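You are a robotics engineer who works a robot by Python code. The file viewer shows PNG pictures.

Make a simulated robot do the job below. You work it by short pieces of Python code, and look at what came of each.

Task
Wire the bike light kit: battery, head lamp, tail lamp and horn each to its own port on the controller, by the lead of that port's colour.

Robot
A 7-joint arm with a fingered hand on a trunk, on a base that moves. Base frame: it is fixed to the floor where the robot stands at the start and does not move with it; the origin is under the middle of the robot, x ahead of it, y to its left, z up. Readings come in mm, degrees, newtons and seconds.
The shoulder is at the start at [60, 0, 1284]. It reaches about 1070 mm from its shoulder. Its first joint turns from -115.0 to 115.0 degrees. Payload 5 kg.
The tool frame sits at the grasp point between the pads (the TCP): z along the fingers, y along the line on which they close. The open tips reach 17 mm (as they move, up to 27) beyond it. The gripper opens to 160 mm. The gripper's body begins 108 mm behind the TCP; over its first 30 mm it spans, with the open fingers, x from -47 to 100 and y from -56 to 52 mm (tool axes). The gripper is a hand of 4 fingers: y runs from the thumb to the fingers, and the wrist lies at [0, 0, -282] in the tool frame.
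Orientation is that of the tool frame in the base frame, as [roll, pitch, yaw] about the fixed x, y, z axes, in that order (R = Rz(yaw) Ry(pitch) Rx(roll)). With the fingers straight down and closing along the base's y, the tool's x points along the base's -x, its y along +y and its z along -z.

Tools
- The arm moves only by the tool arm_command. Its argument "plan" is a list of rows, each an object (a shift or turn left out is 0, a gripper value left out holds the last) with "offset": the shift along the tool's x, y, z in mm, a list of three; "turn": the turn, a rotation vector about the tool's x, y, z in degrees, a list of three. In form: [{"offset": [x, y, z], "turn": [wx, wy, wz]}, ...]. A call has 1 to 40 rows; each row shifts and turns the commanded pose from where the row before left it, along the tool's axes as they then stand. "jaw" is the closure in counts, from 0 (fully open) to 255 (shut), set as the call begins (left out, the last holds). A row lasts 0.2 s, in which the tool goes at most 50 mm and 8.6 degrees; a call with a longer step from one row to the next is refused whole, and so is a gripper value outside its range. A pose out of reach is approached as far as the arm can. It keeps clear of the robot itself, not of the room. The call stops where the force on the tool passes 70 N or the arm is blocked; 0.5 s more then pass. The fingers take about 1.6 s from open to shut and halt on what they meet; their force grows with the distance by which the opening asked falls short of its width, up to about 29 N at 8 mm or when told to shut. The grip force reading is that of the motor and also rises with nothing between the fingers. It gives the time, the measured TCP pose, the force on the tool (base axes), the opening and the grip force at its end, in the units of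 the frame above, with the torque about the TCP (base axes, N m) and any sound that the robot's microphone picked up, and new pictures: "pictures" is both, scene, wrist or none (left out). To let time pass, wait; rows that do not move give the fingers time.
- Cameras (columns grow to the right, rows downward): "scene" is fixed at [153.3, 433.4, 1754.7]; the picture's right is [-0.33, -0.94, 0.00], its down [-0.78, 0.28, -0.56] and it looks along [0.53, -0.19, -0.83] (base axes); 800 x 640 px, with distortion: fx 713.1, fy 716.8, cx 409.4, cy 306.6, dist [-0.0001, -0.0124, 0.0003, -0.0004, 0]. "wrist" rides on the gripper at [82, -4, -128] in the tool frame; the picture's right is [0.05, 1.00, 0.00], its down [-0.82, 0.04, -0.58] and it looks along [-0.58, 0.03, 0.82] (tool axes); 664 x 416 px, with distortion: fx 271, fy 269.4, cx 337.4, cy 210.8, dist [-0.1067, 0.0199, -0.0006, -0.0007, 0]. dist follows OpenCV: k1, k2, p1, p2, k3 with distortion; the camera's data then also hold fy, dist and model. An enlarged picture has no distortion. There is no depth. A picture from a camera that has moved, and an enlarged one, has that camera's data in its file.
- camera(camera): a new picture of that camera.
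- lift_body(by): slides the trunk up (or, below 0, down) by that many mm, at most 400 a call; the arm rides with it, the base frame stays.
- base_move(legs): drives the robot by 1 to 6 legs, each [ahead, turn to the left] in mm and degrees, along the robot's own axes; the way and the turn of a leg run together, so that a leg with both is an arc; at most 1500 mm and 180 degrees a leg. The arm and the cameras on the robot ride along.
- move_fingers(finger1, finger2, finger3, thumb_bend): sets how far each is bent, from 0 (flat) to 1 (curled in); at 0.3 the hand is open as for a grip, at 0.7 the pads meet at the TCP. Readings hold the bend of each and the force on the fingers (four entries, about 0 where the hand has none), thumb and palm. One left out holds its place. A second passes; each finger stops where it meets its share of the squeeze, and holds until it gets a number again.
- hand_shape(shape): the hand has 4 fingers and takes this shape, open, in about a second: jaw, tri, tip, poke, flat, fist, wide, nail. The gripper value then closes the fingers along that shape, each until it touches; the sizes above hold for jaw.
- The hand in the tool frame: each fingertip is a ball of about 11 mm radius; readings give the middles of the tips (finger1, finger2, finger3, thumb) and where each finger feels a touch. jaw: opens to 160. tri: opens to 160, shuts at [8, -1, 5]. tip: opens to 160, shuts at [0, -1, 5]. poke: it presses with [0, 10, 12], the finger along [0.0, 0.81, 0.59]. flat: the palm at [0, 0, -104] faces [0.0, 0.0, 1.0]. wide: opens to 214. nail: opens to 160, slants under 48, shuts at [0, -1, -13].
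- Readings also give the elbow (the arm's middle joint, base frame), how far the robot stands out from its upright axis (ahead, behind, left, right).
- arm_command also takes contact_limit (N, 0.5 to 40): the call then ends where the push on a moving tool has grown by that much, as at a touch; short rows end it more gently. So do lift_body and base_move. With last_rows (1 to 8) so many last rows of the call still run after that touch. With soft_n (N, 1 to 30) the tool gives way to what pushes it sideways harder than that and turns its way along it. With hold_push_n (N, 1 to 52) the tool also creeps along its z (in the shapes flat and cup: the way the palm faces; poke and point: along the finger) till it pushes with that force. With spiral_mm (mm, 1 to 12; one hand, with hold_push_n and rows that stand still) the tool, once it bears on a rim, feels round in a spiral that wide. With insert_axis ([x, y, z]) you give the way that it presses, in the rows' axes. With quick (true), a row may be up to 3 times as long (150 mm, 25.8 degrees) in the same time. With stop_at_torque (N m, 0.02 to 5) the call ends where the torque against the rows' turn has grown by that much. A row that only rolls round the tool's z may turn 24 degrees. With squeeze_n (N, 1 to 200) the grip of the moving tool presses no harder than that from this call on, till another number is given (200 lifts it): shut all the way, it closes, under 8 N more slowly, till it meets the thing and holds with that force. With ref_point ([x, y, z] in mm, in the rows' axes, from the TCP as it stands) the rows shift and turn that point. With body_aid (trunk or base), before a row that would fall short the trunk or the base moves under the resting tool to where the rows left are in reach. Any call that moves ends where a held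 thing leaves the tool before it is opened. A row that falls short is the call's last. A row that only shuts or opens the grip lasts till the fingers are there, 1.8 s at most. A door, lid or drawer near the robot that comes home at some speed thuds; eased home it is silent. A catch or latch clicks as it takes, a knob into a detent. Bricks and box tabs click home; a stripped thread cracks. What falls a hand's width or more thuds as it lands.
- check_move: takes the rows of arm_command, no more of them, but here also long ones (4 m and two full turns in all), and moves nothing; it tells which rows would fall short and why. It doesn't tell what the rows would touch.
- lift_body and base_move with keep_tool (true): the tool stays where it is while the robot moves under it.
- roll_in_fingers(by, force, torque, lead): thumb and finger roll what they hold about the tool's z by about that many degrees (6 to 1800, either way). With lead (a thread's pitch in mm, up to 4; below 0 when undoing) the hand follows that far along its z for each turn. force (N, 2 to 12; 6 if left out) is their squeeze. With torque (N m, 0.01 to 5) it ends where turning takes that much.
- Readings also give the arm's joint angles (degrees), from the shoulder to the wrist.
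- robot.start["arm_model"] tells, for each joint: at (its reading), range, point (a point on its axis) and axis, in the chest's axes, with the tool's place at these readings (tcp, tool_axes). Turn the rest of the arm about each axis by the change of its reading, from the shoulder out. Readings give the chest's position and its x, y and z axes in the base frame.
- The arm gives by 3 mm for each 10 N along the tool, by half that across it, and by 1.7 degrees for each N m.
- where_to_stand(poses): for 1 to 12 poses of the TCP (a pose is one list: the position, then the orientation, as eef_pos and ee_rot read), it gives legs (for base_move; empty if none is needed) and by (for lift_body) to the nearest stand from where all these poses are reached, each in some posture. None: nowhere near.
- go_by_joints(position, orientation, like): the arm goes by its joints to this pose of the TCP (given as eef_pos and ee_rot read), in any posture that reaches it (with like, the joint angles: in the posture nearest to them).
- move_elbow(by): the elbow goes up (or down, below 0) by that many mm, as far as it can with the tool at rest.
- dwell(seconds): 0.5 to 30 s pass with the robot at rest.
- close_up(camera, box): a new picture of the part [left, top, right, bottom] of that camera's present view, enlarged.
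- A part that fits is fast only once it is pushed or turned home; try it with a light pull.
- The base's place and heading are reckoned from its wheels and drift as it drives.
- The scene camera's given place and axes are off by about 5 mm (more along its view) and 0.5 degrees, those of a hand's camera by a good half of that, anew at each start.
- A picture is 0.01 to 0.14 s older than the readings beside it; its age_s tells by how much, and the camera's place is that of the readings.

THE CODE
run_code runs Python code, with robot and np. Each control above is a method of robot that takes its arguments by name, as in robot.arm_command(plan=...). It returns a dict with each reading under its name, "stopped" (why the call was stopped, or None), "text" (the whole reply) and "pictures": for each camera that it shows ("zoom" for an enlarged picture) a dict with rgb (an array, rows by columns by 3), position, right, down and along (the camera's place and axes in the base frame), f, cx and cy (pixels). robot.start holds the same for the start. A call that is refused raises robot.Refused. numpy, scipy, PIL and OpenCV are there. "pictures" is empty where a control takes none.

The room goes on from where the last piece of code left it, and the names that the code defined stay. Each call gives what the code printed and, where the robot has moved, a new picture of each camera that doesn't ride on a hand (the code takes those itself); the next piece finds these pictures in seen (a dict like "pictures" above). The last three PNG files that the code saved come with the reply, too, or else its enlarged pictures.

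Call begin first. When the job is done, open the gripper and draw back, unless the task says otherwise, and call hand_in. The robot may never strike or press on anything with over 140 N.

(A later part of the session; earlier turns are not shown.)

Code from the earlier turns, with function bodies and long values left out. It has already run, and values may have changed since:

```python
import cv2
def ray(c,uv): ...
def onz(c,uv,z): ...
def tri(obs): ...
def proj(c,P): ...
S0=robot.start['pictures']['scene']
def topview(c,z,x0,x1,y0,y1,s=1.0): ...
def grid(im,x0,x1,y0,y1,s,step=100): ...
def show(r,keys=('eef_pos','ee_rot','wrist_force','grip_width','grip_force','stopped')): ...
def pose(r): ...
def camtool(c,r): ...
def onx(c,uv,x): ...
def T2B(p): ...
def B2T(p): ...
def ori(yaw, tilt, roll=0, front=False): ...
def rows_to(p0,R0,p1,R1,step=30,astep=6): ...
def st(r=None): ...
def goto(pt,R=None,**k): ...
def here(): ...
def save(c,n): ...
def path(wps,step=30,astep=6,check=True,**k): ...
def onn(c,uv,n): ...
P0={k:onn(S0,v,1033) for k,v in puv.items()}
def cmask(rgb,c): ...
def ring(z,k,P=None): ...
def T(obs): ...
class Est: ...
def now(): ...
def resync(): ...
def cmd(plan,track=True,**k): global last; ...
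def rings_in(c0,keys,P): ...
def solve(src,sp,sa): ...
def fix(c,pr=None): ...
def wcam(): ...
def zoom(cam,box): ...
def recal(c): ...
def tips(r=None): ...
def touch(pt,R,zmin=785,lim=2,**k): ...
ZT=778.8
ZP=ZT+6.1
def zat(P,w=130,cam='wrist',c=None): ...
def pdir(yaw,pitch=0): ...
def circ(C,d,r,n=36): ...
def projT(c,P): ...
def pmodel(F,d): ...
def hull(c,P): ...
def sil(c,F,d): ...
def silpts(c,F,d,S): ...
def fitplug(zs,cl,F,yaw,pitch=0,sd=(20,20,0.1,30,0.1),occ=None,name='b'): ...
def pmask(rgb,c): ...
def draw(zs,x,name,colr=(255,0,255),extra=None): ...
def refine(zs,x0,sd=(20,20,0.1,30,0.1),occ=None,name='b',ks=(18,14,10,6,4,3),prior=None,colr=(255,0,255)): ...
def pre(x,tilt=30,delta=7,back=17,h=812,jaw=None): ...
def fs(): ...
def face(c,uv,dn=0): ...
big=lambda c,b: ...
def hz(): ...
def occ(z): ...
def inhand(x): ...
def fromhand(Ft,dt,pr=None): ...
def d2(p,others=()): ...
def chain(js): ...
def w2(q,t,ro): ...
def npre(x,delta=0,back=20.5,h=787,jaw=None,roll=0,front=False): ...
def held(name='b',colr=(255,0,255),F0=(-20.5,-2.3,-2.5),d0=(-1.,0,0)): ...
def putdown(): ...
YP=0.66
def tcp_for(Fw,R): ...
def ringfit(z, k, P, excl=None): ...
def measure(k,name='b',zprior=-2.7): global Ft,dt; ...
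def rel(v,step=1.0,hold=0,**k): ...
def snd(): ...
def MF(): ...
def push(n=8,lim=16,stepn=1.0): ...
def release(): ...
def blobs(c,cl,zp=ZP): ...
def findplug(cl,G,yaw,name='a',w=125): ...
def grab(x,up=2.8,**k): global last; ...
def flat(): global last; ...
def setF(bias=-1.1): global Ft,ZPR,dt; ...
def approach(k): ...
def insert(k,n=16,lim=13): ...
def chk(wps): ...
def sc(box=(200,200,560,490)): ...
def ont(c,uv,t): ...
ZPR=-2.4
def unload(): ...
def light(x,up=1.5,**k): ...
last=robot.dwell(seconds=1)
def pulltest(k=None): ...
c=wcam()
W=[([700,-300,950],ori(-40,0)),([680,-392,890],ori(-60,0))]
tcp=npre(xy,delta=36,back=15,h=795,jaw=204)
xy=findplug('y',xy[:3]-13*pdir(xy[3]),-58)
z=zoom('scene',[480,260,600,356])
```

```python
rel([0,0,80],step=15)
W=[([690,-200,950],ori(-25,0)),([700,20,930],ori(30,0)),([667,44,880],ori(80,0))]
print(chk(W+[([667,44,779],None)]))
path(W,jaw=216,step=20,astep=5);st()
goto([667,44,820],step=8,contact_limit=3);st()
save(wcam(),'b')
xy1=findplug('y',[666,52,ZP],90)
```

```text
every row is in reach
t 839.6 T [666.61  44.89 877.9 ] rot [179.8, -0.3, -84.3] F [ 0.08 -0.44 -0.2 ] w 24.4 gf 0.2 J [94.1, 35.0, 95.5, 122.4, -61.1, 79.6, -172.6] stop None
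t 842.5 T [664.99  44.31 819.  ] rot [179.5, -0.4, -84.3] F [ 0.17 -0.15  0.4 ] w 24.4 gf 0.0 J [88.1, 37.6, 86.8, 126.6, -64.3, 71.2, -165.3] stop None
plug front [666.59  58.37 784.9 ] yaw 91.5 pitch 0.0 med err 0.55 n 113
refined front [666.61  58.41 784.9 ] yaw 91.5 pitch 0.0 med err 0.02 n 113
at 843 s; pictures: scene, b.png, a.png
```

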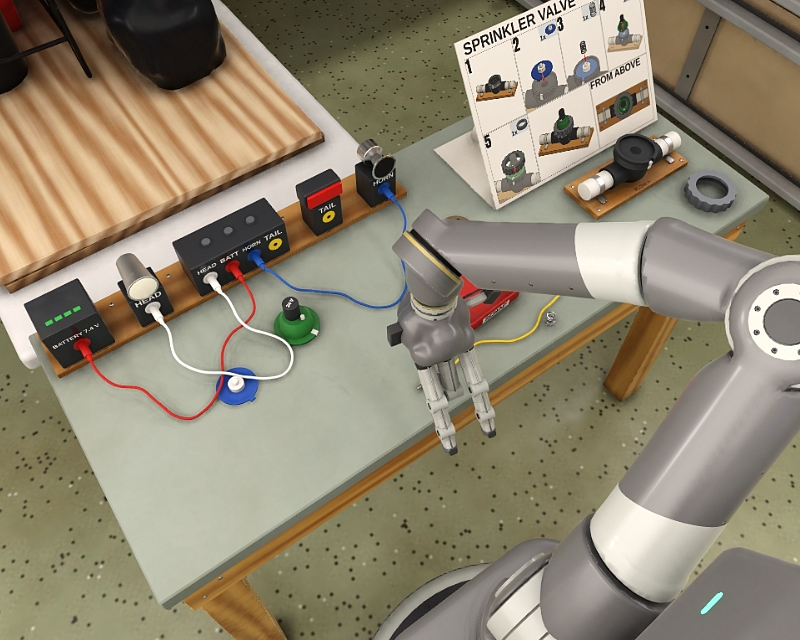

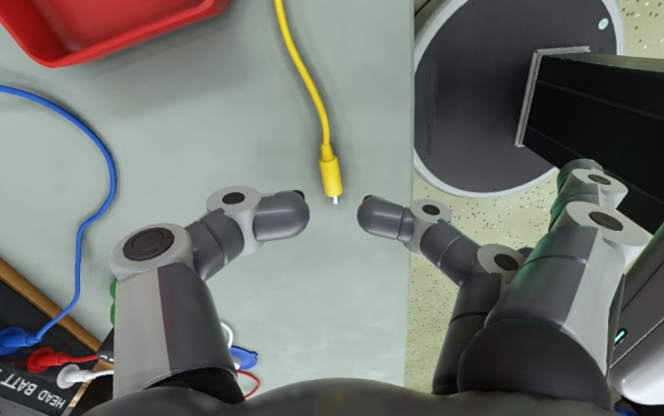

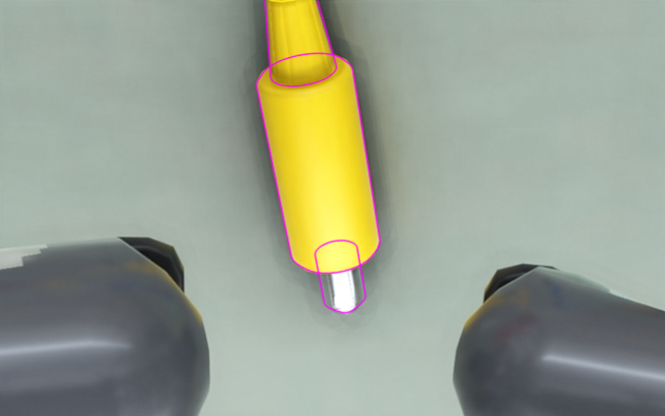

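```python
best=None
for hd in (91,89,87,85,83):
    t_=chk([([667,38,800],ori(hd,0)),([667,38,778],None),([667,38,800],None)]);print(hd,t_[:60])
    if t_.startswith('every'): best=hd;break
grab(xy1,back=20.5,up=2.6,delta=best-xy1[3]);Ft,dt=held();setF(-1.8);st()
save(zoom('scene',[420,240,620,400]),'a')
```

```text
91 every row is in reach
down [664.07  36.67 779.5 ] [None, None, None, [-0.3, -25.1, -2.5]]
shut [664.42  37.51 781.  ]
w 4.0 gf 4.8 ff [0.0, 3.8, 0.0, 0.0, 3.6, 0.0] tips [-0.1, 10.4, -12.0] [-0.4, -17.1, -13.7] touch [None, [0.3, 2.7, -8.7], None, [-0.2, -7.3, -7.9]] F [ 0.07 -0.12  0.9 ]
w 3.9 gf 5.3 ff [0.1, 3.5, 0.0, 0.0, 3.4, 0.0] tips [-0.1, 10.4, -12.0] [-0.4, -17.1, -13.7] touch [None, [0.8, 3.2, -8.0], None, [-0.3, -7.1, -8.5]] F [-0.43  0.33 -0.3 ]
w 131.5 gf 4.3 ff [0.0, 3.6, 0.0, 0.1, 3.7, 0.0] tips [-0.4, 9.9, -11.9] [-0.4, -17.1, -13.7] touch [None, [0.6, 2.9, -8.3], None, [-0.1, -7.3, -7.9]] F [ 0.33 -0.3  -0.5 ]
[[29.8, 125.9, -16.6], [-0.4, 9.9, -11.9], [-30.4, 125.1, -15.0], [-0.4, -17.1, -13.7]]
refined front [664.71  60.8  798.54] yaw 91.1 pitch 0.2 med err 0.37 n 42
in hand [-23.35  -2.17  -1.71] [-1.0, 0.002, -0.005]
Ft [-21.82  -2.17  -3.51]
t 855.3 T [662.93  37.41 796.9 ] rot [179.3, -0.1, -73.2] F [ 0.33 -0.3  -0.5 ] w 131.5 gf 4.3 J [87.4, 44.5, 86.6, 127.6, -72.8, 73.8, -172.5] stop None
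   >> touch: [-, [0.6, 2.9, -8.3], -, [-0.1, -7.3, -7.9]]
at 855 s; pictures: scene, b.png, a.png
```

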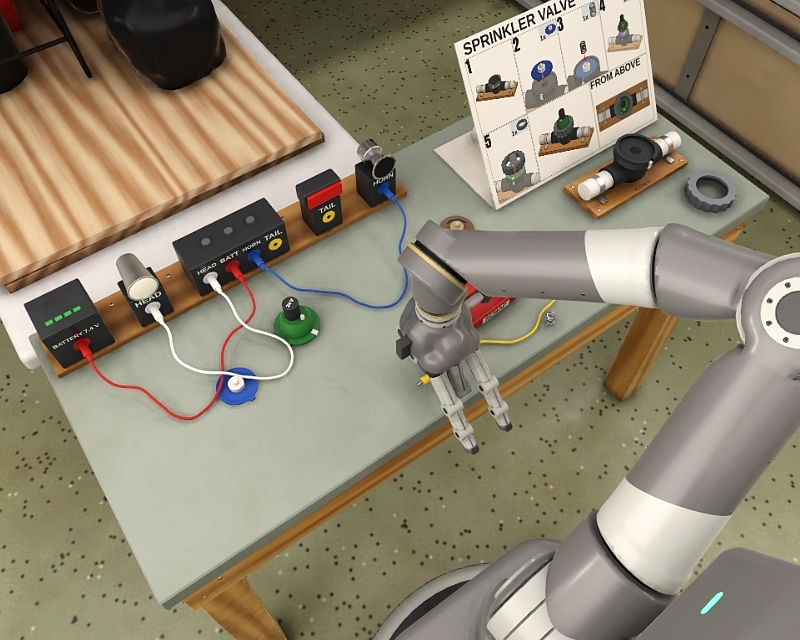

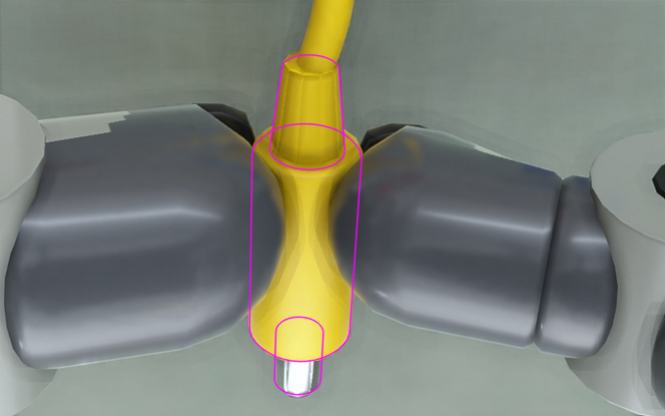

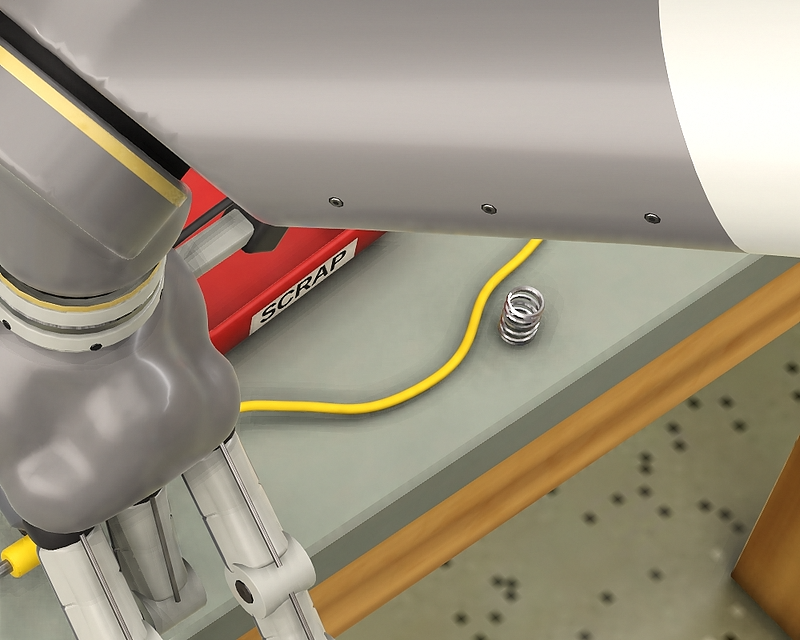

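```python
goto([686,39,795],ori(89,0),step=4)
putdown()
xy1=findplug('y',[686,47,ZP],89,name='c')
grab(xy1,back=20.5,up=4.0,delta=min(0,89.5-xy1[3]));Ft,dt=held();setF(-1.8);st()
save(zoom('scene',[420,240,620,400]),'a')
```

```text
plug front [687.94  61.14 784.9 ] yaw 88.8 pitch 0.0 med err 0.70 n 110
refined front [687.94  61.23 784.91] yaw 88.9 pitch 0.0 med err 0.47 n 110
down [685.54  40.73 777.22] [None, [-0.6, 21.7, -1.9], None, [0.2, -24.9, -2.2]]
shut [685.7   40.74 780.7 ]
w 4.8 gf 6.0 ff [0.1, 3.6, 0.1, 0.0, 3.6, 0.0] tips [0.3, 11.0, -12.4] [0.0, -15.8, -14.1] touch [None, [1.0, 4.1, -5.9], None, [-0.2, -7.3, -7.2]] F [-1.1   0.52  0.8 ]
w 4.0 gf 9.2 ff [0.0, 6.0, 0.0, 0.0, 6.2, 0.0] tips [-0.3, 11.9, -11.9] [0.0, -15.8, -14.1] touch [None, [0.5, 3.7, -2.7], None, [0.0, -6.5, -3.2]] F [-0.11 -0.38 -0.4 ]
w 129.7 gf 14.3 ff [0.0, 14.5, 0.0, 0.0, 14.4, 0.1] tips [0.0, 12.6, -10.8] [-0.5, -14.8, -13.3] touch [None, [-1.6, 4.5, -2.1], None, [-1.4, -7.0, -2.8]] F [-0.52 -0.37 -0.7 ]
[[30.1, 126.3, -15.3], [0.0, 12.6, -10.8], [-29.7, 109.1, -3.1], [-0.5, -14.8, -13.3]]
refined front [687.56  60.11 797.68] yaw 88.7 pitch 2.2 med err 0.77 n 44
in hand [-20.63  -1.15  -0.54] [-0.999, -0.002, -0.037]
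Ft [-19.15  -1.17  -2.34]
t 879.2 T [685.98  39.52 797.1 ] rot [-180.0, 0.1, -75.4] F [-0.52 -0.37 -0.7 ] w 129.7 gf 14.3 J [83.6, 44.1, 83.8, 124.6, -71.9, 72.9, -170.5] stop None
   >> touch: [-, [-1.6, 4.5, -2.1], -, [-1.4, -7.0, -2.8]]
at 879 s; pictures: scene, c.png, b.png, a.png
```

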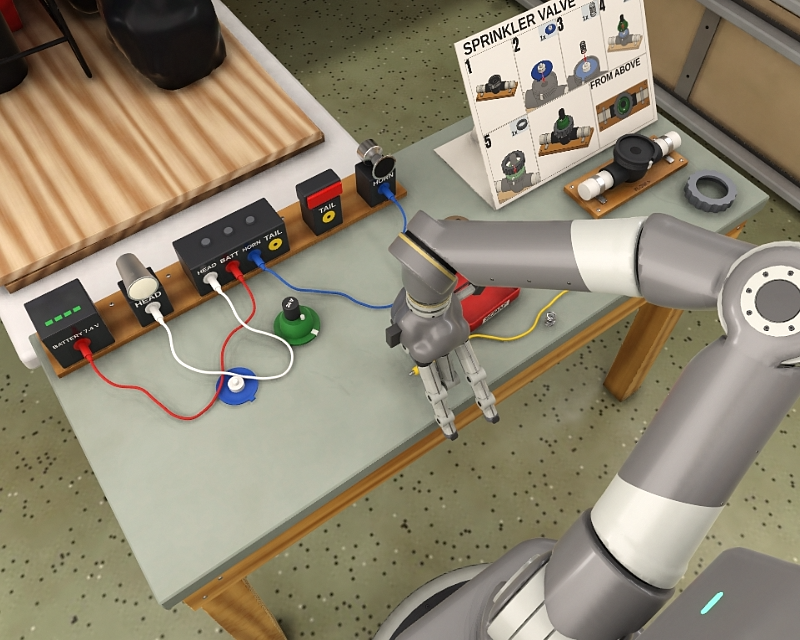

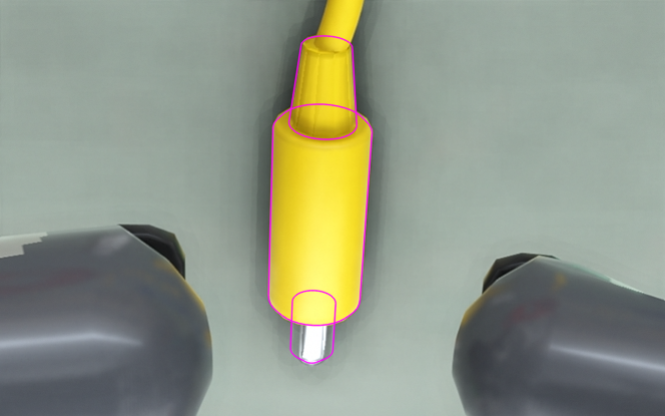

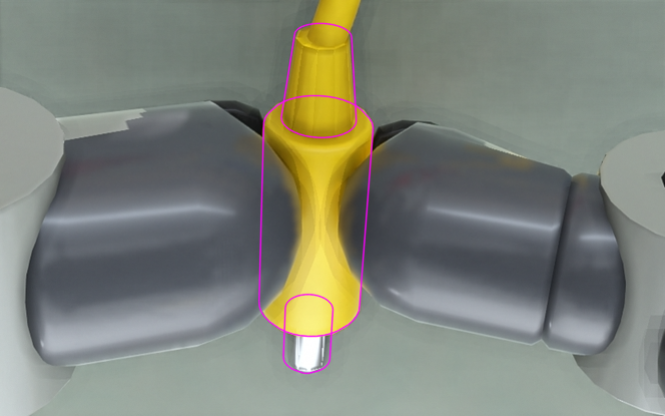

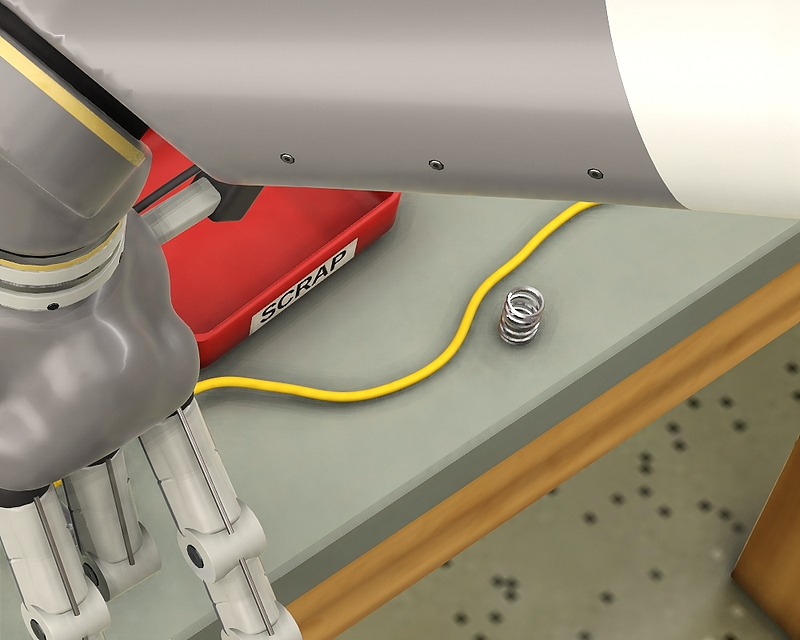

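```python
W=[([718,38,845],ori(85,0)),([765,12,895],ori(78,0)),([825,-12,925],ori(69,0)),([870,-30,925],ori(60,0))]
print(chk(W))
ims=[]
for w in W:
    path([w],step=5,astep=2);ims.append(sc((380,180,680,420)))
st();fs()
save(np.vstack([np.hstack(ims[:2]),np.hstack(ims[2:])]),'a')
```

```text
would fall short: row 3 (row 3: joint 7 at its end (1 is at the shoulder); short by 25.0 mm and 2.0 degrees; another posture of the arm reaches the last pose; with body_aid the robot looks for a place from which the rows are in reach)
CHECK would fall short: row 10 (row 10: joint 7 at its end (1 is at the shoulder); short by 3.0 mm and 0.0 degrees; another posture of the arm reaches the last pose; with body_aid the robot looks for a place from which the rows are in reach)
fingertips at the last pose, as now bent (base frame): [[669.0, 195.0, 941.0], [785.0, 215.0, 936.0], [690.0, 253.0, 928.0], [812.0, 212.0, 938.0]]
Traceback (most recent call last):
  File "code87", line 6, in <module>
    path([w],step=5,astep=2);ims.append(sc((380,180,680,420)))
    ~~~~^^^^^^^^^^^^^^^^^^^^
  File "code9", line 11, in path
    if not c['text'].startswith('every row is in reach'): print('CHECK',c['text']);raise Exception('short')
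                                                                                   ^^^^^^^^^^^^^^^^^^^^^^^^
Exception: short
at 886 s; pictures: scene, 1215_zoom.png, 1218_zoom.png
```

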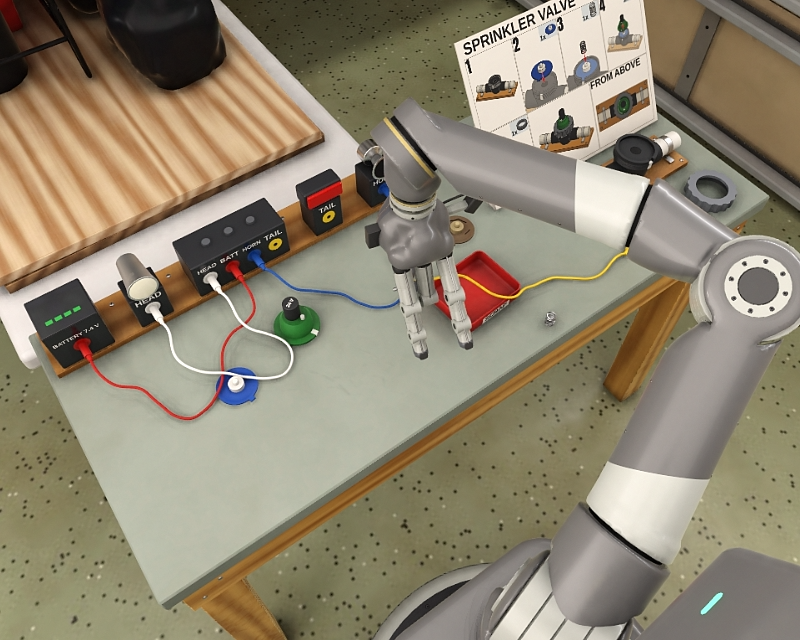

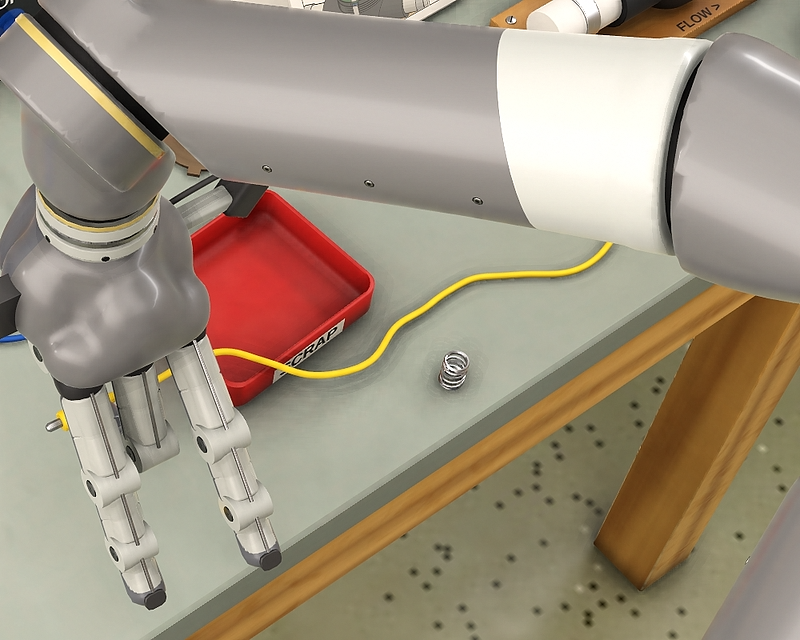

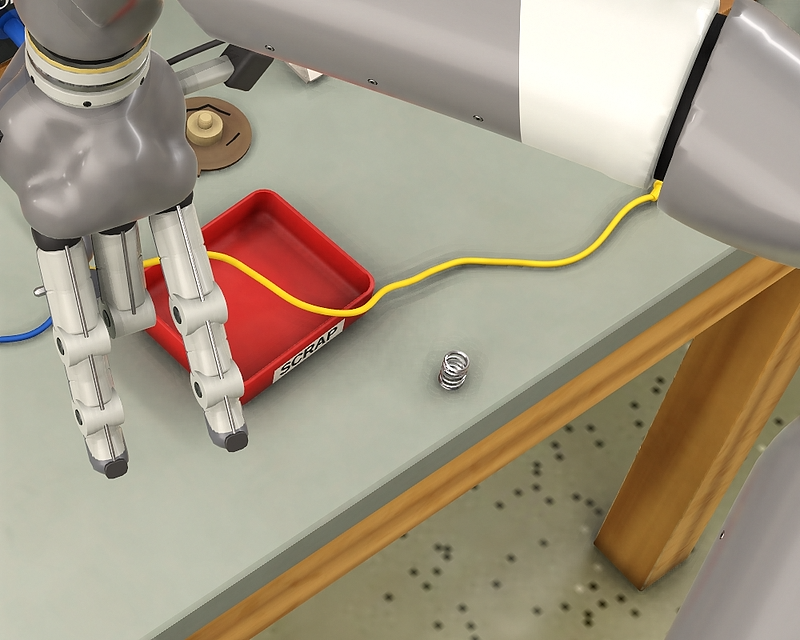

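```python
st();print('elbow',B2T(last['elbow']))
path([([810,0,925],ori(55,0))],step=5,astep=2);st();print('elbow',B2T(last['elbow']))
path([([850,-10,925],ori(35,0))],step=5,astep=2);st();print('elbow',B2T(last['elbow']))
last=robot.move_elbow(by=120);resync();st();print('elbow',B2T(last['elbow']));fs()
save(zoom('scene',[440,180,680,372]),'a')
```

```text
t 886.3 T [765.97  10.75 895.  ] rot [-179.8, 0.4, -86.9] F [-1.2   0.55 -0.6 ] w 129.7 gf 15.0 J [76.1, 58.3, 95.5, 103.4, -91.3, 105.6, -172.5] stop None
   >> touch: [-, [-1.3, 4.5, -1.5], -, [-0.6, -7.0, -1.8]]
elbow [ 400.98 -146.41 1173.  ]
t 889.8 T [809.8   -1.45 924.1 ] rot [179.8, 0.0, -109.2] F [ 0.81  0.29 -0.2 ] w 129.7 gf 15.4 J [69.2, 55.9, 91.1, 91.6, -91.1, 109.7, -157.6] stop None
   >> touch: [-, [-0.3, 4.7, -2.5], -, [-0.8, -6.9, -2.9]]
elbow [ 434.49 -121.29 1188.2 ]
t 892.4 T [849.91  -7.71 924.4 ] rot [180.0, -0.1, -129.3] F [-0.32 -0.01 -0.2 ] w 129.7 gf 15.0 J [62.8, 56.6, 86.5, 83.0, -92.5, 111.0, -141.4] stop None
   >> touch: [-, [0.3, 3.1, -2.1], -, [0.9, -7.4, -3.1]]
elbow [ 467.12 -110.67 1178.3 ]
t 895.1 T [849.87  -7.49 924.6 ] rot [180.0, -0.1, -129.2] F [-0.11 -0.38 -0.1 ] w 129.7 gf 15.1 J [33.5, 27.6, 23.5, 83.0, -36.0, 85.2, -158.5] stop None
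   >> touch: [-, [0.8, 4.1, -3.0], -, [-0.3, -7.2, -1.8]]
elbow [ 468.4    58.06 1291.3 ]
w 129.7 gf 15.1 ff [0.0, 15.6, 0.0, 0.1, 15.1, 0.1] tips [0.0, 11.3, -11.4] [-0.5, -14.8, -13.3] touch [None, [0.8, 4.1, -3.0], None, [-0.3, -7.2, -1.8]] F [-0.11 -0.38 -0.1 ]
at 895 s; pictures: scene, a.png
```

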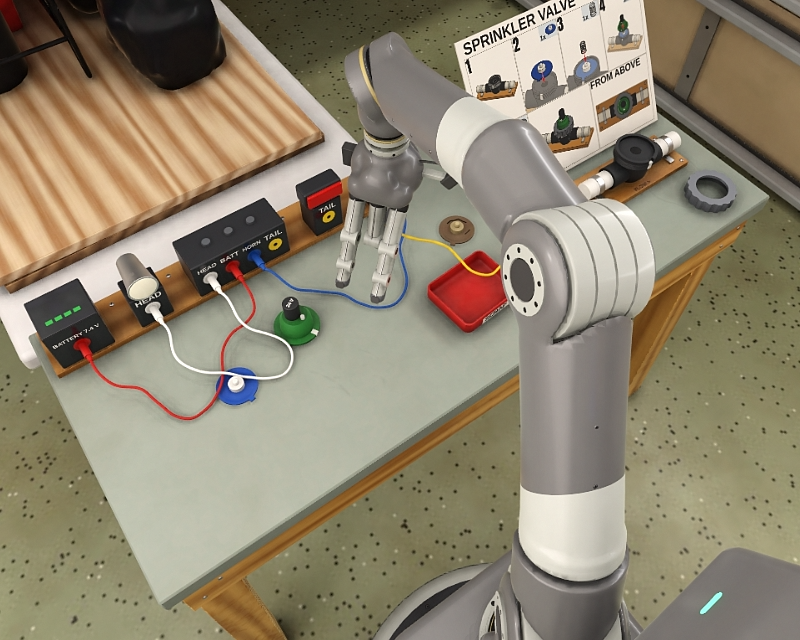

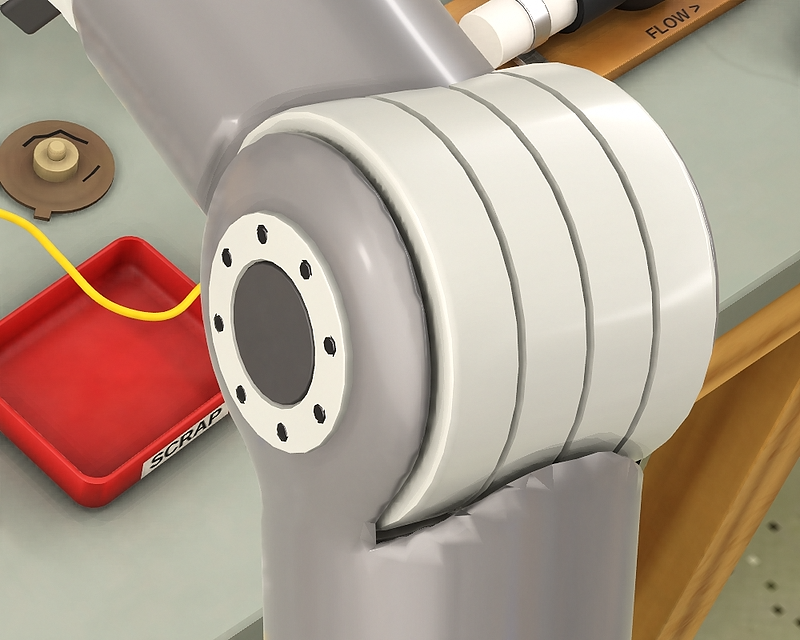

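```python
last=robot.move_elbow(by=60);resync();st();print('elbow',B2T(last['elbow']));fs()
save(zoom('scene',[440,180,680,372]),'a')
```

```text
t 895.5 T [849.76  -7.87 924.5 ] rot [180.0, -0.1, -129.2] F [ 0.22  0.77 -0.2 ] w 129.7 gf 15.9 J [33.6, 27.6, 23.6, 83.0, -36.0, 85.2, -158.4] stop None
   >> touch: [-, [1.3, 3.8, -3.1], -, [-0.2, -6.9, -2.5]]
   >> out of reach, approached as far as the arm can: row 1
elbow [ 468.4    58.06 1291.3 ]
w 129.7 gf 15.9 ff [0.0, 15.6, 0.0, 0.0, 15.0, 0.0] tips [0.0, 11.3, -11.4] [-0.5, -14.8, -13.3] touch [None, [1.3, 3.8, -3.1], None, [-0.2, -6.9, -2.5]] F [ 0.22  0.77 -0.2 ]
at 896 s; pictures: scene, a.png
```

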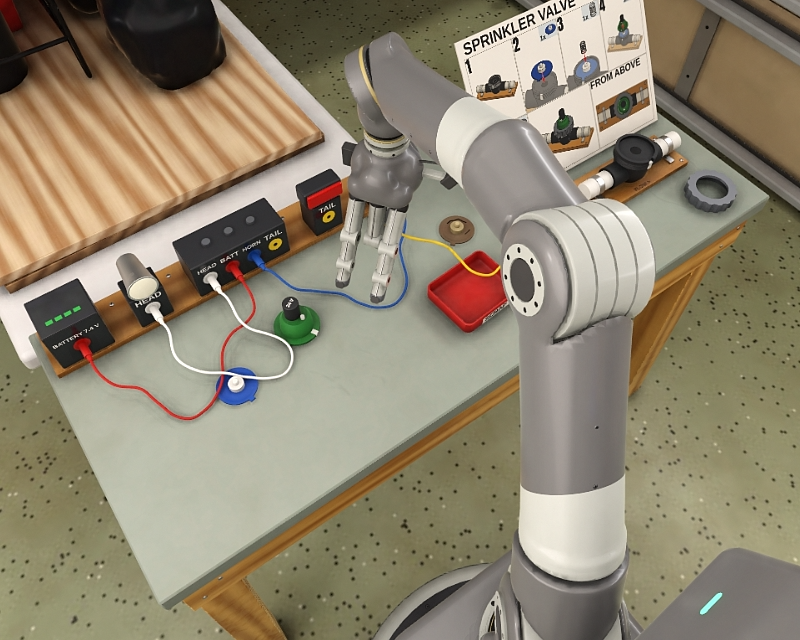

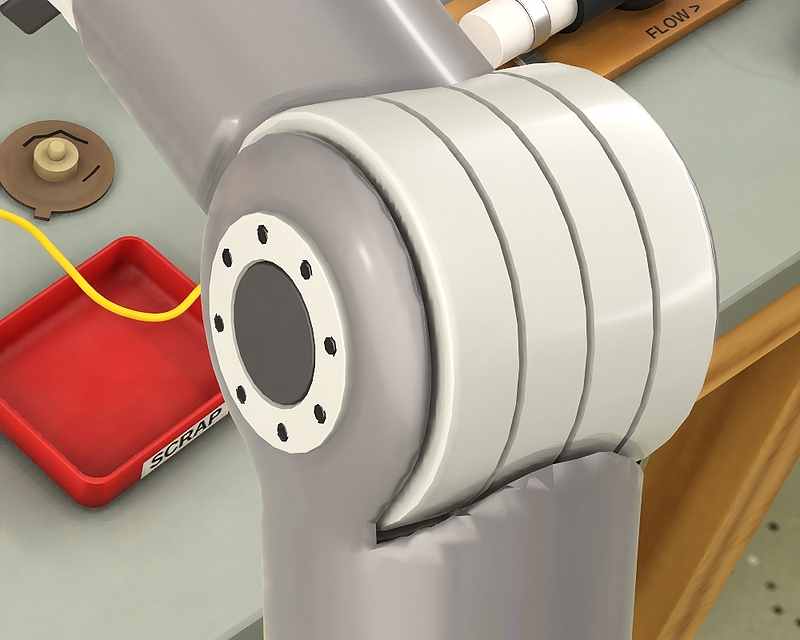

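```python
last=robot.move_elbow(by=-70);resync();st();print('elbow',B2T(last['elbow']));fs()
save(zoom('scene',[440,180,680,372]),'a')
```

```text
t 897.7 T [849.79  -7.77 924.5 ] rot [-179.9, 0.0, -129.2] F [-0.44 -0.08  0.5 ] w 129.7 gf 15.5 J [60.6, 46.7, 73.8, 83.0, -75.7, 100.2, -142.7] stop None
   >> touch: [-, [0.4, 4.0, -2.4], -, [0.8, -7.1, -1.8]]
elbow [ 462.65  -71.37 1225.  ]
w 129.7 gf 15.5 ff [0.0, 15.8, 0.0, 0.0, 14.9, 0.0] tips [0.0, 11.3, -11.4] [-0.5, -14.8, -13.3] touch [None, [0.4, 4.0, -2.4], None, [0.8, -7.1, -1.8]] F [-0.44 -0.08  0.5 ]
at 898 s; pictures: scene, a.png
```

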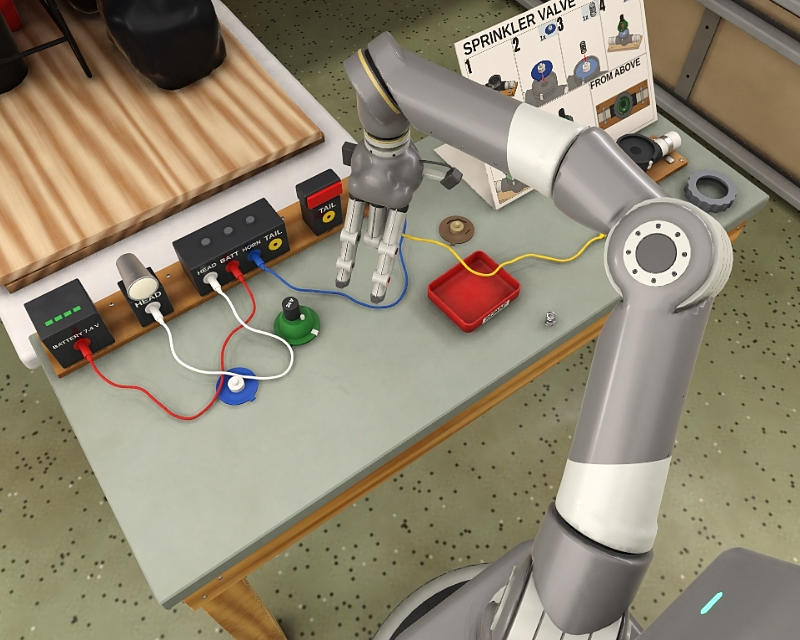

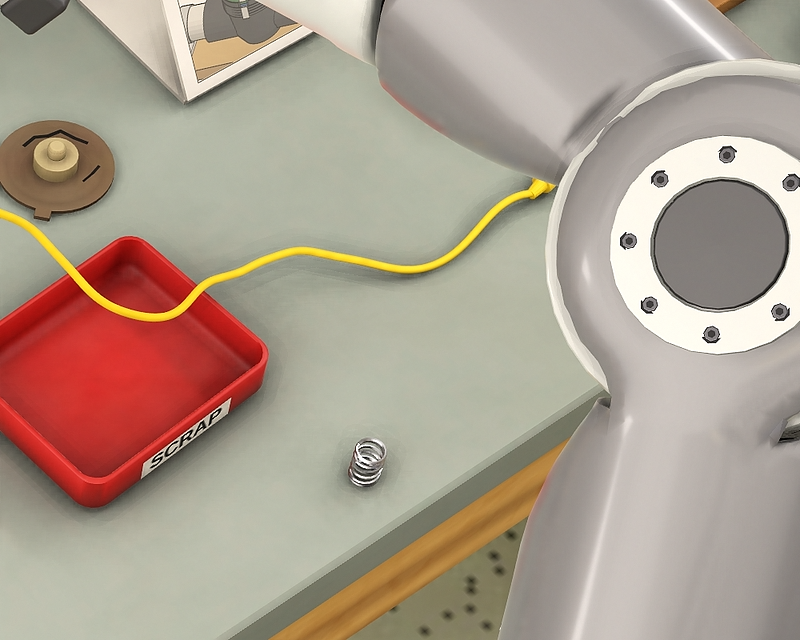

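```python
W=[([840,30,920],ori(45,0)),([830,65,920],ori(50,0)),([825,95,920],ori(52,0))]
print(chk(W))
ims=[]
for w in W:
    path([w],step=4,astep=2);ims.append(sc((420,170,680,378)))
st();fs()
save(np.hstack(ims),'a')
```

```text
every row is in reach
t 904.5 T [823.65  94.51 919.2 ] rot [179.9, 0.2, -112.3] F [-0.36 -0.52  0.1 ] w 129.7 gf 15.3 J [59.5, 45.1, 80.9, 93.6, -74.4, 97.0, -144.7] stop None
   >> touch: [-, [1.6, 3.2, -3.4], -, [1.4, -7.0, -1.4]]
w 129.7 gf 15.3 ff [0.0, 15.8, 0.1, 0.0, 15.1, 0.1] tips [0.0, 11.3, -11.4] [-0.5, -14.8, -13.3] touch [None, [1.6, 3.2, -3.4], None, [1.4, -7.0, -1.4]] F [-0.36 -0.52  0.1 ]
at 904 s; pictures: scene, a.png
```

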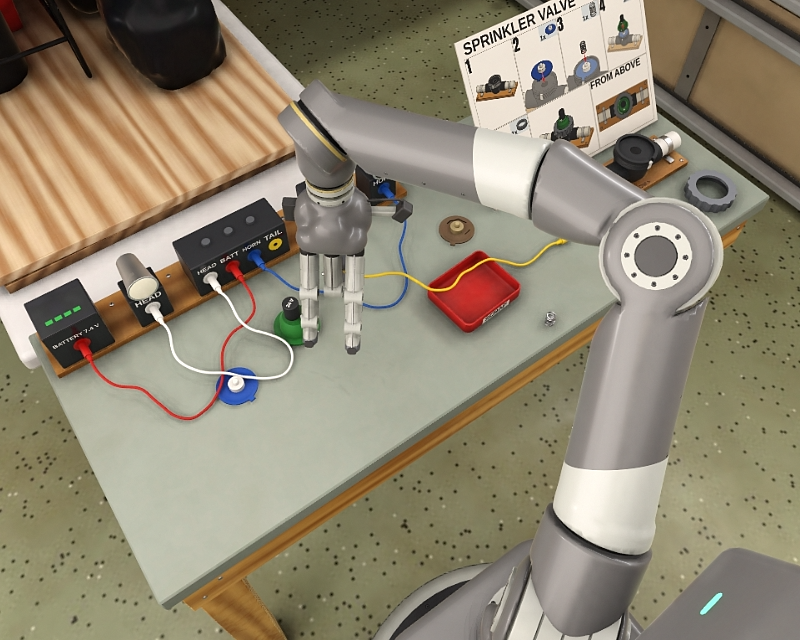

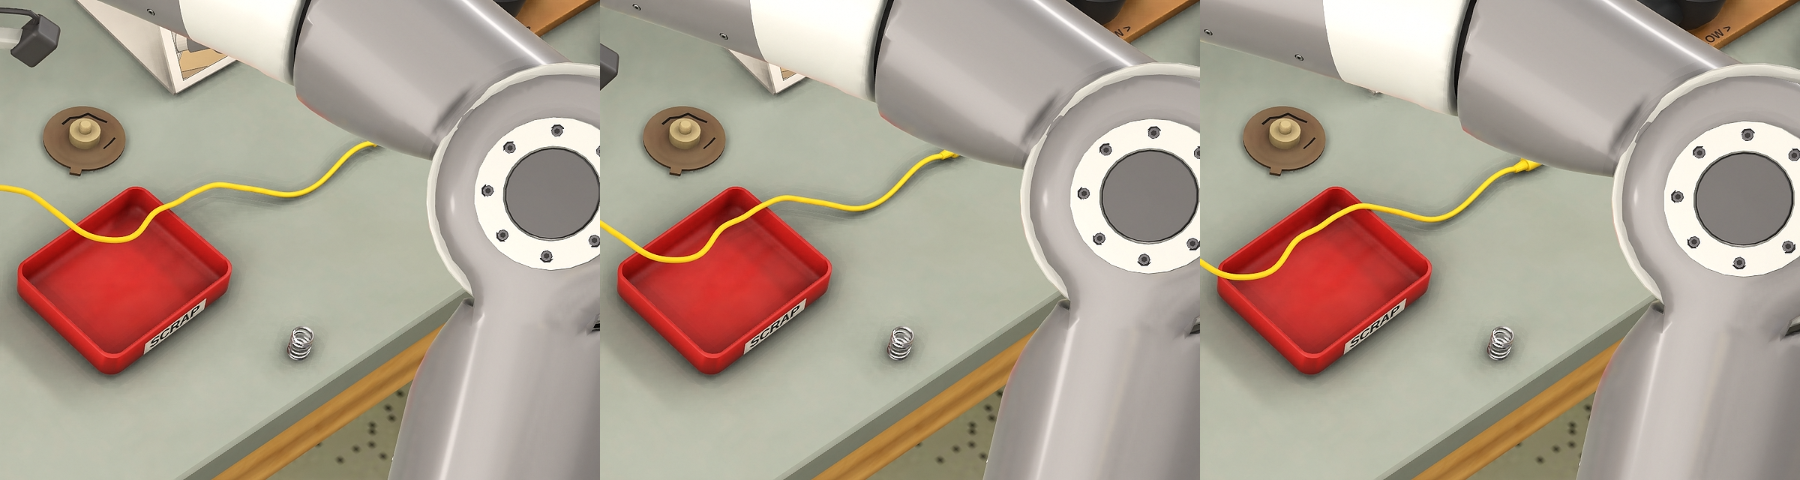

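```python
R=ori(YP,0,26)
W=[([870,50,910],ori(28,0,5)),([925,18,880],R),(tcp_for(P0['tail']+[-38,0,0],R),R)]
print(chk(W+[(tcp_for(P0['tail'],R),R)]))
path(W[:1],step=6,astep=3);print('elbow',B2T(last['elbow']))
last=robot.move_elbow(by=50);resync();print('elbow',B2T(last['elbow']))
path(W[1:2],step=6,astep=3);st();print('elbow',B2T(last['elbow']))
flat();print(last['fingertips'])
path(W[2:],step=8,astep=3,contact_limit=3);st();fs()
save(wcam(),'c')
print(approach('tail'))
```

```text
every row is in reach
elbow [ 495.42  -57.67 1210.5 ]
elbow [ 493.4    -0.15 1251.9 ]
t 911.4 T [923.79  17.95 878.8 ] rot [153.9, 0.1, -163.6] F [ 0.92 -0.05 -0.2 ] w 129.8 gf 15.1 J [45.7, 54.0, 48.1, 60.6, -42.1, 99.4, -129.7] stop None
   >> touch: [-, [1.7, 3.9, -3.4], -, [1.1, -7.1, -2.1]]
elbow [ 536.43  -53.38 1174.3 ]
[[30.1, 126.3, -15.3], [0.0, 11.3, -11.4], [-30.3, 117.1, -8.4], [-0.5, -14.8, -13.3]]
t 921.5 T [948.26  13.72 824.8 ] rot [154.0, 0.1, -163.5] F [-0.7   0.82  0.3 ] w 129.8 gf 15.8 J [42.3, 60.1, 46.0, 55.9, -42.9, 96.8, -129.8] stop None
   >> touch: [-, [1.4, 4.3, -2.6], -, [0.2, -7.6, -1.9]]
w 129.8 gf 15.8 ff [0.1, 15.9, 0.0, 0.1, 15.3, 0.1] tips [0.0, 11.3, -11.4] [-0.5, -14.8, -13.3] touch [None, [1.4, 4.3, -2.6], None, [0.2, -7.6, -1.9]] F [-0.7   0.82  0.3 ]
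refined front [967.97  12.26 825.62] yaw 0.6 pitch -0.0 med err 0.53 n 41
in hand [-18.96  -1.2   -2.34] [-1.0, -0.003, 0.001] plug yaw,pitch [ 0.58 -0.05]
ring [1005.     13.61  826.18] rad 12.68 n 120 e 0.02 gap 28.8 err [-0.02  1.33 -0.22]
refined front [983.44  16.48 826.52] yaw 0.6 pitch -0.1 med err 0.48 n 40
in hand [-18.94  -1.17  -2.34] [-1.0, -0.003, 0.003] plug yaw,pitch [ 0.61 -0.14]
ring [1004.75   15.15  827.06] rad 12.72 n 114 e 0.02 gap 12.8 err [ 0.01 -1.27 -0.04]
refined front [994.65  13.03 826.65] yaw 0.5 pitch -0.2 med err 0.44 n 39
in hand [-18.97  -1.25  -2.34] [-1.0, -0.006, 0.003] plug yaw,pitch [ 0.49 -0.19]
ring [1005.94   13.88  826.94] rad 12.60 n 75 e 0.02 gap 2.7 err [-0.01  0.97 -0.12]
w 129.8 gf 15.6 ff [0.0, 15.9, 0.0, 0.1, 15.5, 0.0] tips [0.0, 11.3, -11.4] [-0.5, -14.8, -13.3] touch [None, [0.7, 4.3, -3.0], None, [1.0, -7.0, -1.5]] F [-0.05 -0.19  0.1 ]
refined front [994.36  13.1  828.66] yaw 0.5 pitch -0.1 med err 0.45 n 40
in hand [-18.96  -1.26  -2.34] [-1.0, -0.006, 0.003] plug yaw,pitch [ 0.47 -0.12]
ring [1005.82   14.11  828.5 ] rad 12.61 n 73 e 0.02 gap 2.9 err [-0.01  1.14 -0.6 ]
(np.float64(2.8853181778531845), array([-0.01,  1.14, -0.6 ]))
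at 925 s; pictures: scene, c.png, a.png
```

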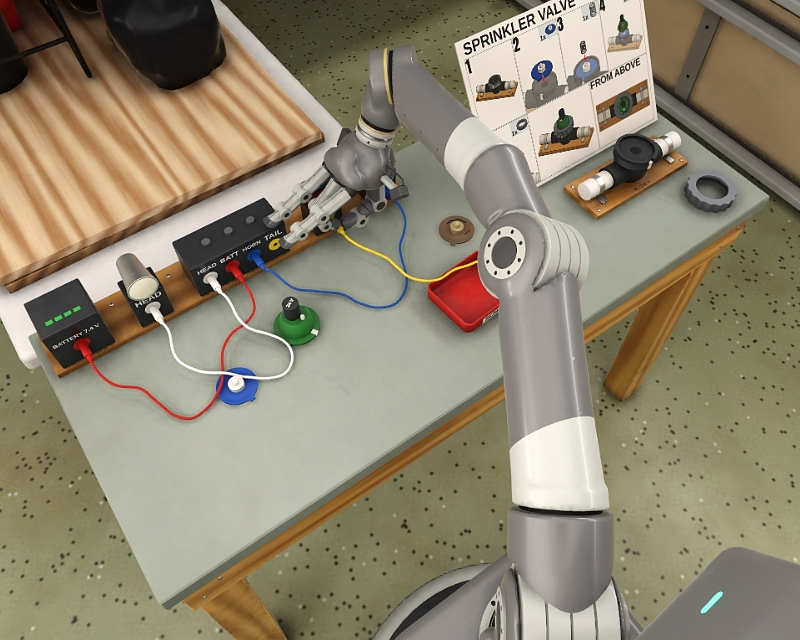

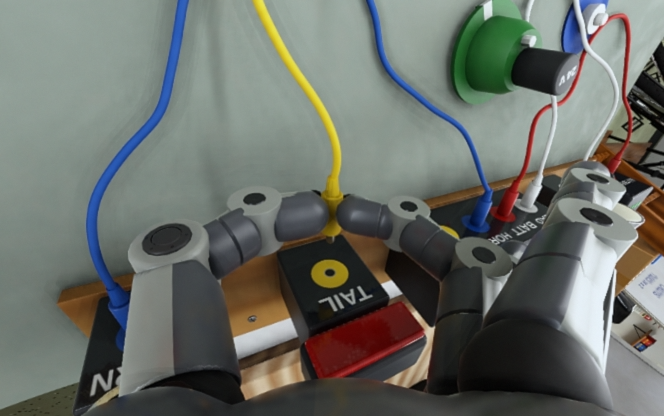

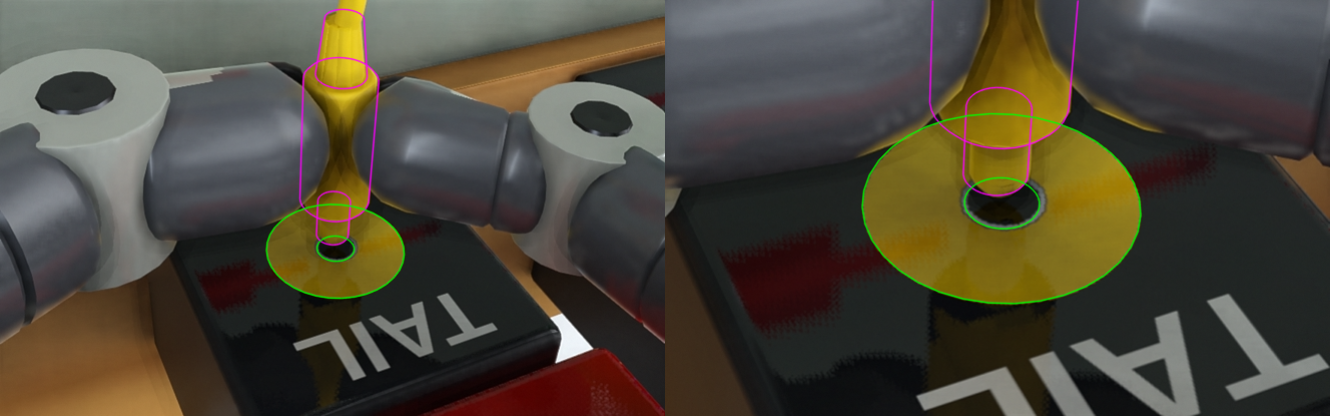

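```python
def insert(k,n=16,lim=13):
    snap=False;rel([0,0,0],hold=2)
    for i in range(n):
        F=MF();v=np.array([0,F[1],F[2]])*0.22;v[np.abs(F)<0.6]=0
        rel(v+(1.5 if not snap else 1.0)*pdir(YP),hold=3);s=snd()[1:];snap|=any('snap' in q for q in s)
        print(i,B2T(pose(last)[0]),'F',MF(),last['finger forces'],s)
        ff=last['finger forces']
        if last['stopped'] or MF()[0]<-(11 if snap else lim) or max(ff[0],ff[2],ff[5])>1.5: break
    try: g=measure(k,'c',ZPR)[0]
    except Exception as e: g=None;print('no fit')
    fs();return snap,g
rel([0,0.8,-0.4])
ok,g=insert('tail');print(ok,g)
if ok:
    pulltest();release()
    path([([880,0,930],ori(0,5)),([770,-220,960],ori(-20,-10))],step=20);st()
    c=wcam();save(c,'a');print({k:blobs(c,k) for k in 'y'})
```

```text
0 [976.28  15.77 826.1 ] F [0.06 0.12 0.3 ] [0.0, 15.9, 0.0, 0.1, 15.4, 0.0] []
1 [976.65  17.44 825.  ] F [ 0.2   0.37 -0.02] [0.0, 15.9, 0.0, 0.0, 15.4, 0.0] []
2 [978.18  15.86 825.6 ] F [-2.55 -0.74 -0.64] [0.0, 16.1, 0.0, 0.0, 17.1, 0.0] []
3 [979.96  16.29 825.5 ] F [-4.43 -0.48 -0.02] [0.1, 16.6, 0.1, 0.1, 16.5, 0.1] []
4 [980.47  16.25 825.5 ] F [-4.59 -0.24  0.2 ] [0.0, 16.5, 0.0, 0.0, 16.4, 0.1] []
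5 [981.12  15.24 826.6 ] F [-6.89  0.15  0.1 ] [0.1, 16.7, 0.1, 0.0, 16.3, 0.0] []
6 [983.85  17.17 826.  ] F [-10.27  -0.59  -0.11] [0.0, 16.2, 0.0, 0.0, 16.8, 0.0] []
7 [983.97  15.05 825.5 ] F [-8.11 -0.34  1.27] [0.1, 16.7, 0.0, 0.0, 16.6, 0.1] []
8 [986.18  15.88 826.1 ] F [-7.69 -0.38  0.3 ] [0.0, 16.6, 0.1, 0.0, 16.5, 0.1] ['heard: snap']
9 [987.16  16.02 826.5 ] F [-9.94 -0.28  1.92] [0.1, 17.3, 0.0, 0.0, 16.2, 0.0] []
10 [987.23  15.9  825.7 ] F [-11.89   0.33   0.3 ] [0.1, 18.2, 0.0, 0.0, 17.1, 0.1] []
refined front [1005.64   14.02  826.28] yaw 0.2 pitch -0.2 med err 0.77 n 42
in hand [-17.65  -1.58  -2.34] [-1.0, -0.006, 0.001] plug yaw,pitch [ 0.23 -0.19]
ring [1006.71   14.83  825.16] rad 12.50 n 24 e 0.02 gap -7.2 err [-0.01  1.27 -1.91]
w 129.9 gf 18.3 ff [0.1, 18.2, 0.0, 0.0, 17.1, 0.1] tips [0.0, 11.3, -11.4] [-0.5, -14.8, -13.3] touch [None, [2.0, 4.6, -3.1], None, [0.8, -6.9, -1.8]] F [-11.58  -0.15   1.3 ]
True -7.171211680044373
unloaded [0.54 1.13 0.76]
pull [-0.7   0.39 -1.31] []
pull [-1.22  0.37 -1.87] []
pull [ 2.32 -0.68 -0.9 ] []
unloaded [1.05 0.68 0.12]
w 21.5 gf 0.1 ff [0.0, 0.0, 0.1, 0.1, 0.0, 0.1] tips [-0.2, 21.0, -10.8] [-0.4, -23.6, -14.2] touch None F [-0.58  0.16 -0.7 ]
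None None
t 959.6 T [ 772.86 -217.56  961.2 ] rot [-179.8, -10.2, 176.1] F [-0.91 -0.26  0.  ] w 21.5 gf 0.0 J [52.0, 40.6, 29.8, 59.0, -59.1, 116.3, -135.7] stop None
{'y': [array([ 732.69, -312.82,  784.9 ]), array([ 791.95, -175.06,  784.9 ]), array([ 787.91, -400.68,  784.9 ]), array([ 944.59, -425.42,  784.9 ]), array([ 942.43, -448.79,  784.9 ]), array([ 931.64, -698.92,  784.9 ]), array([ 980.56, -752.12,  784.9 ])]}
at 960 s; pictures: scene, c.png, b.png, a.png
```

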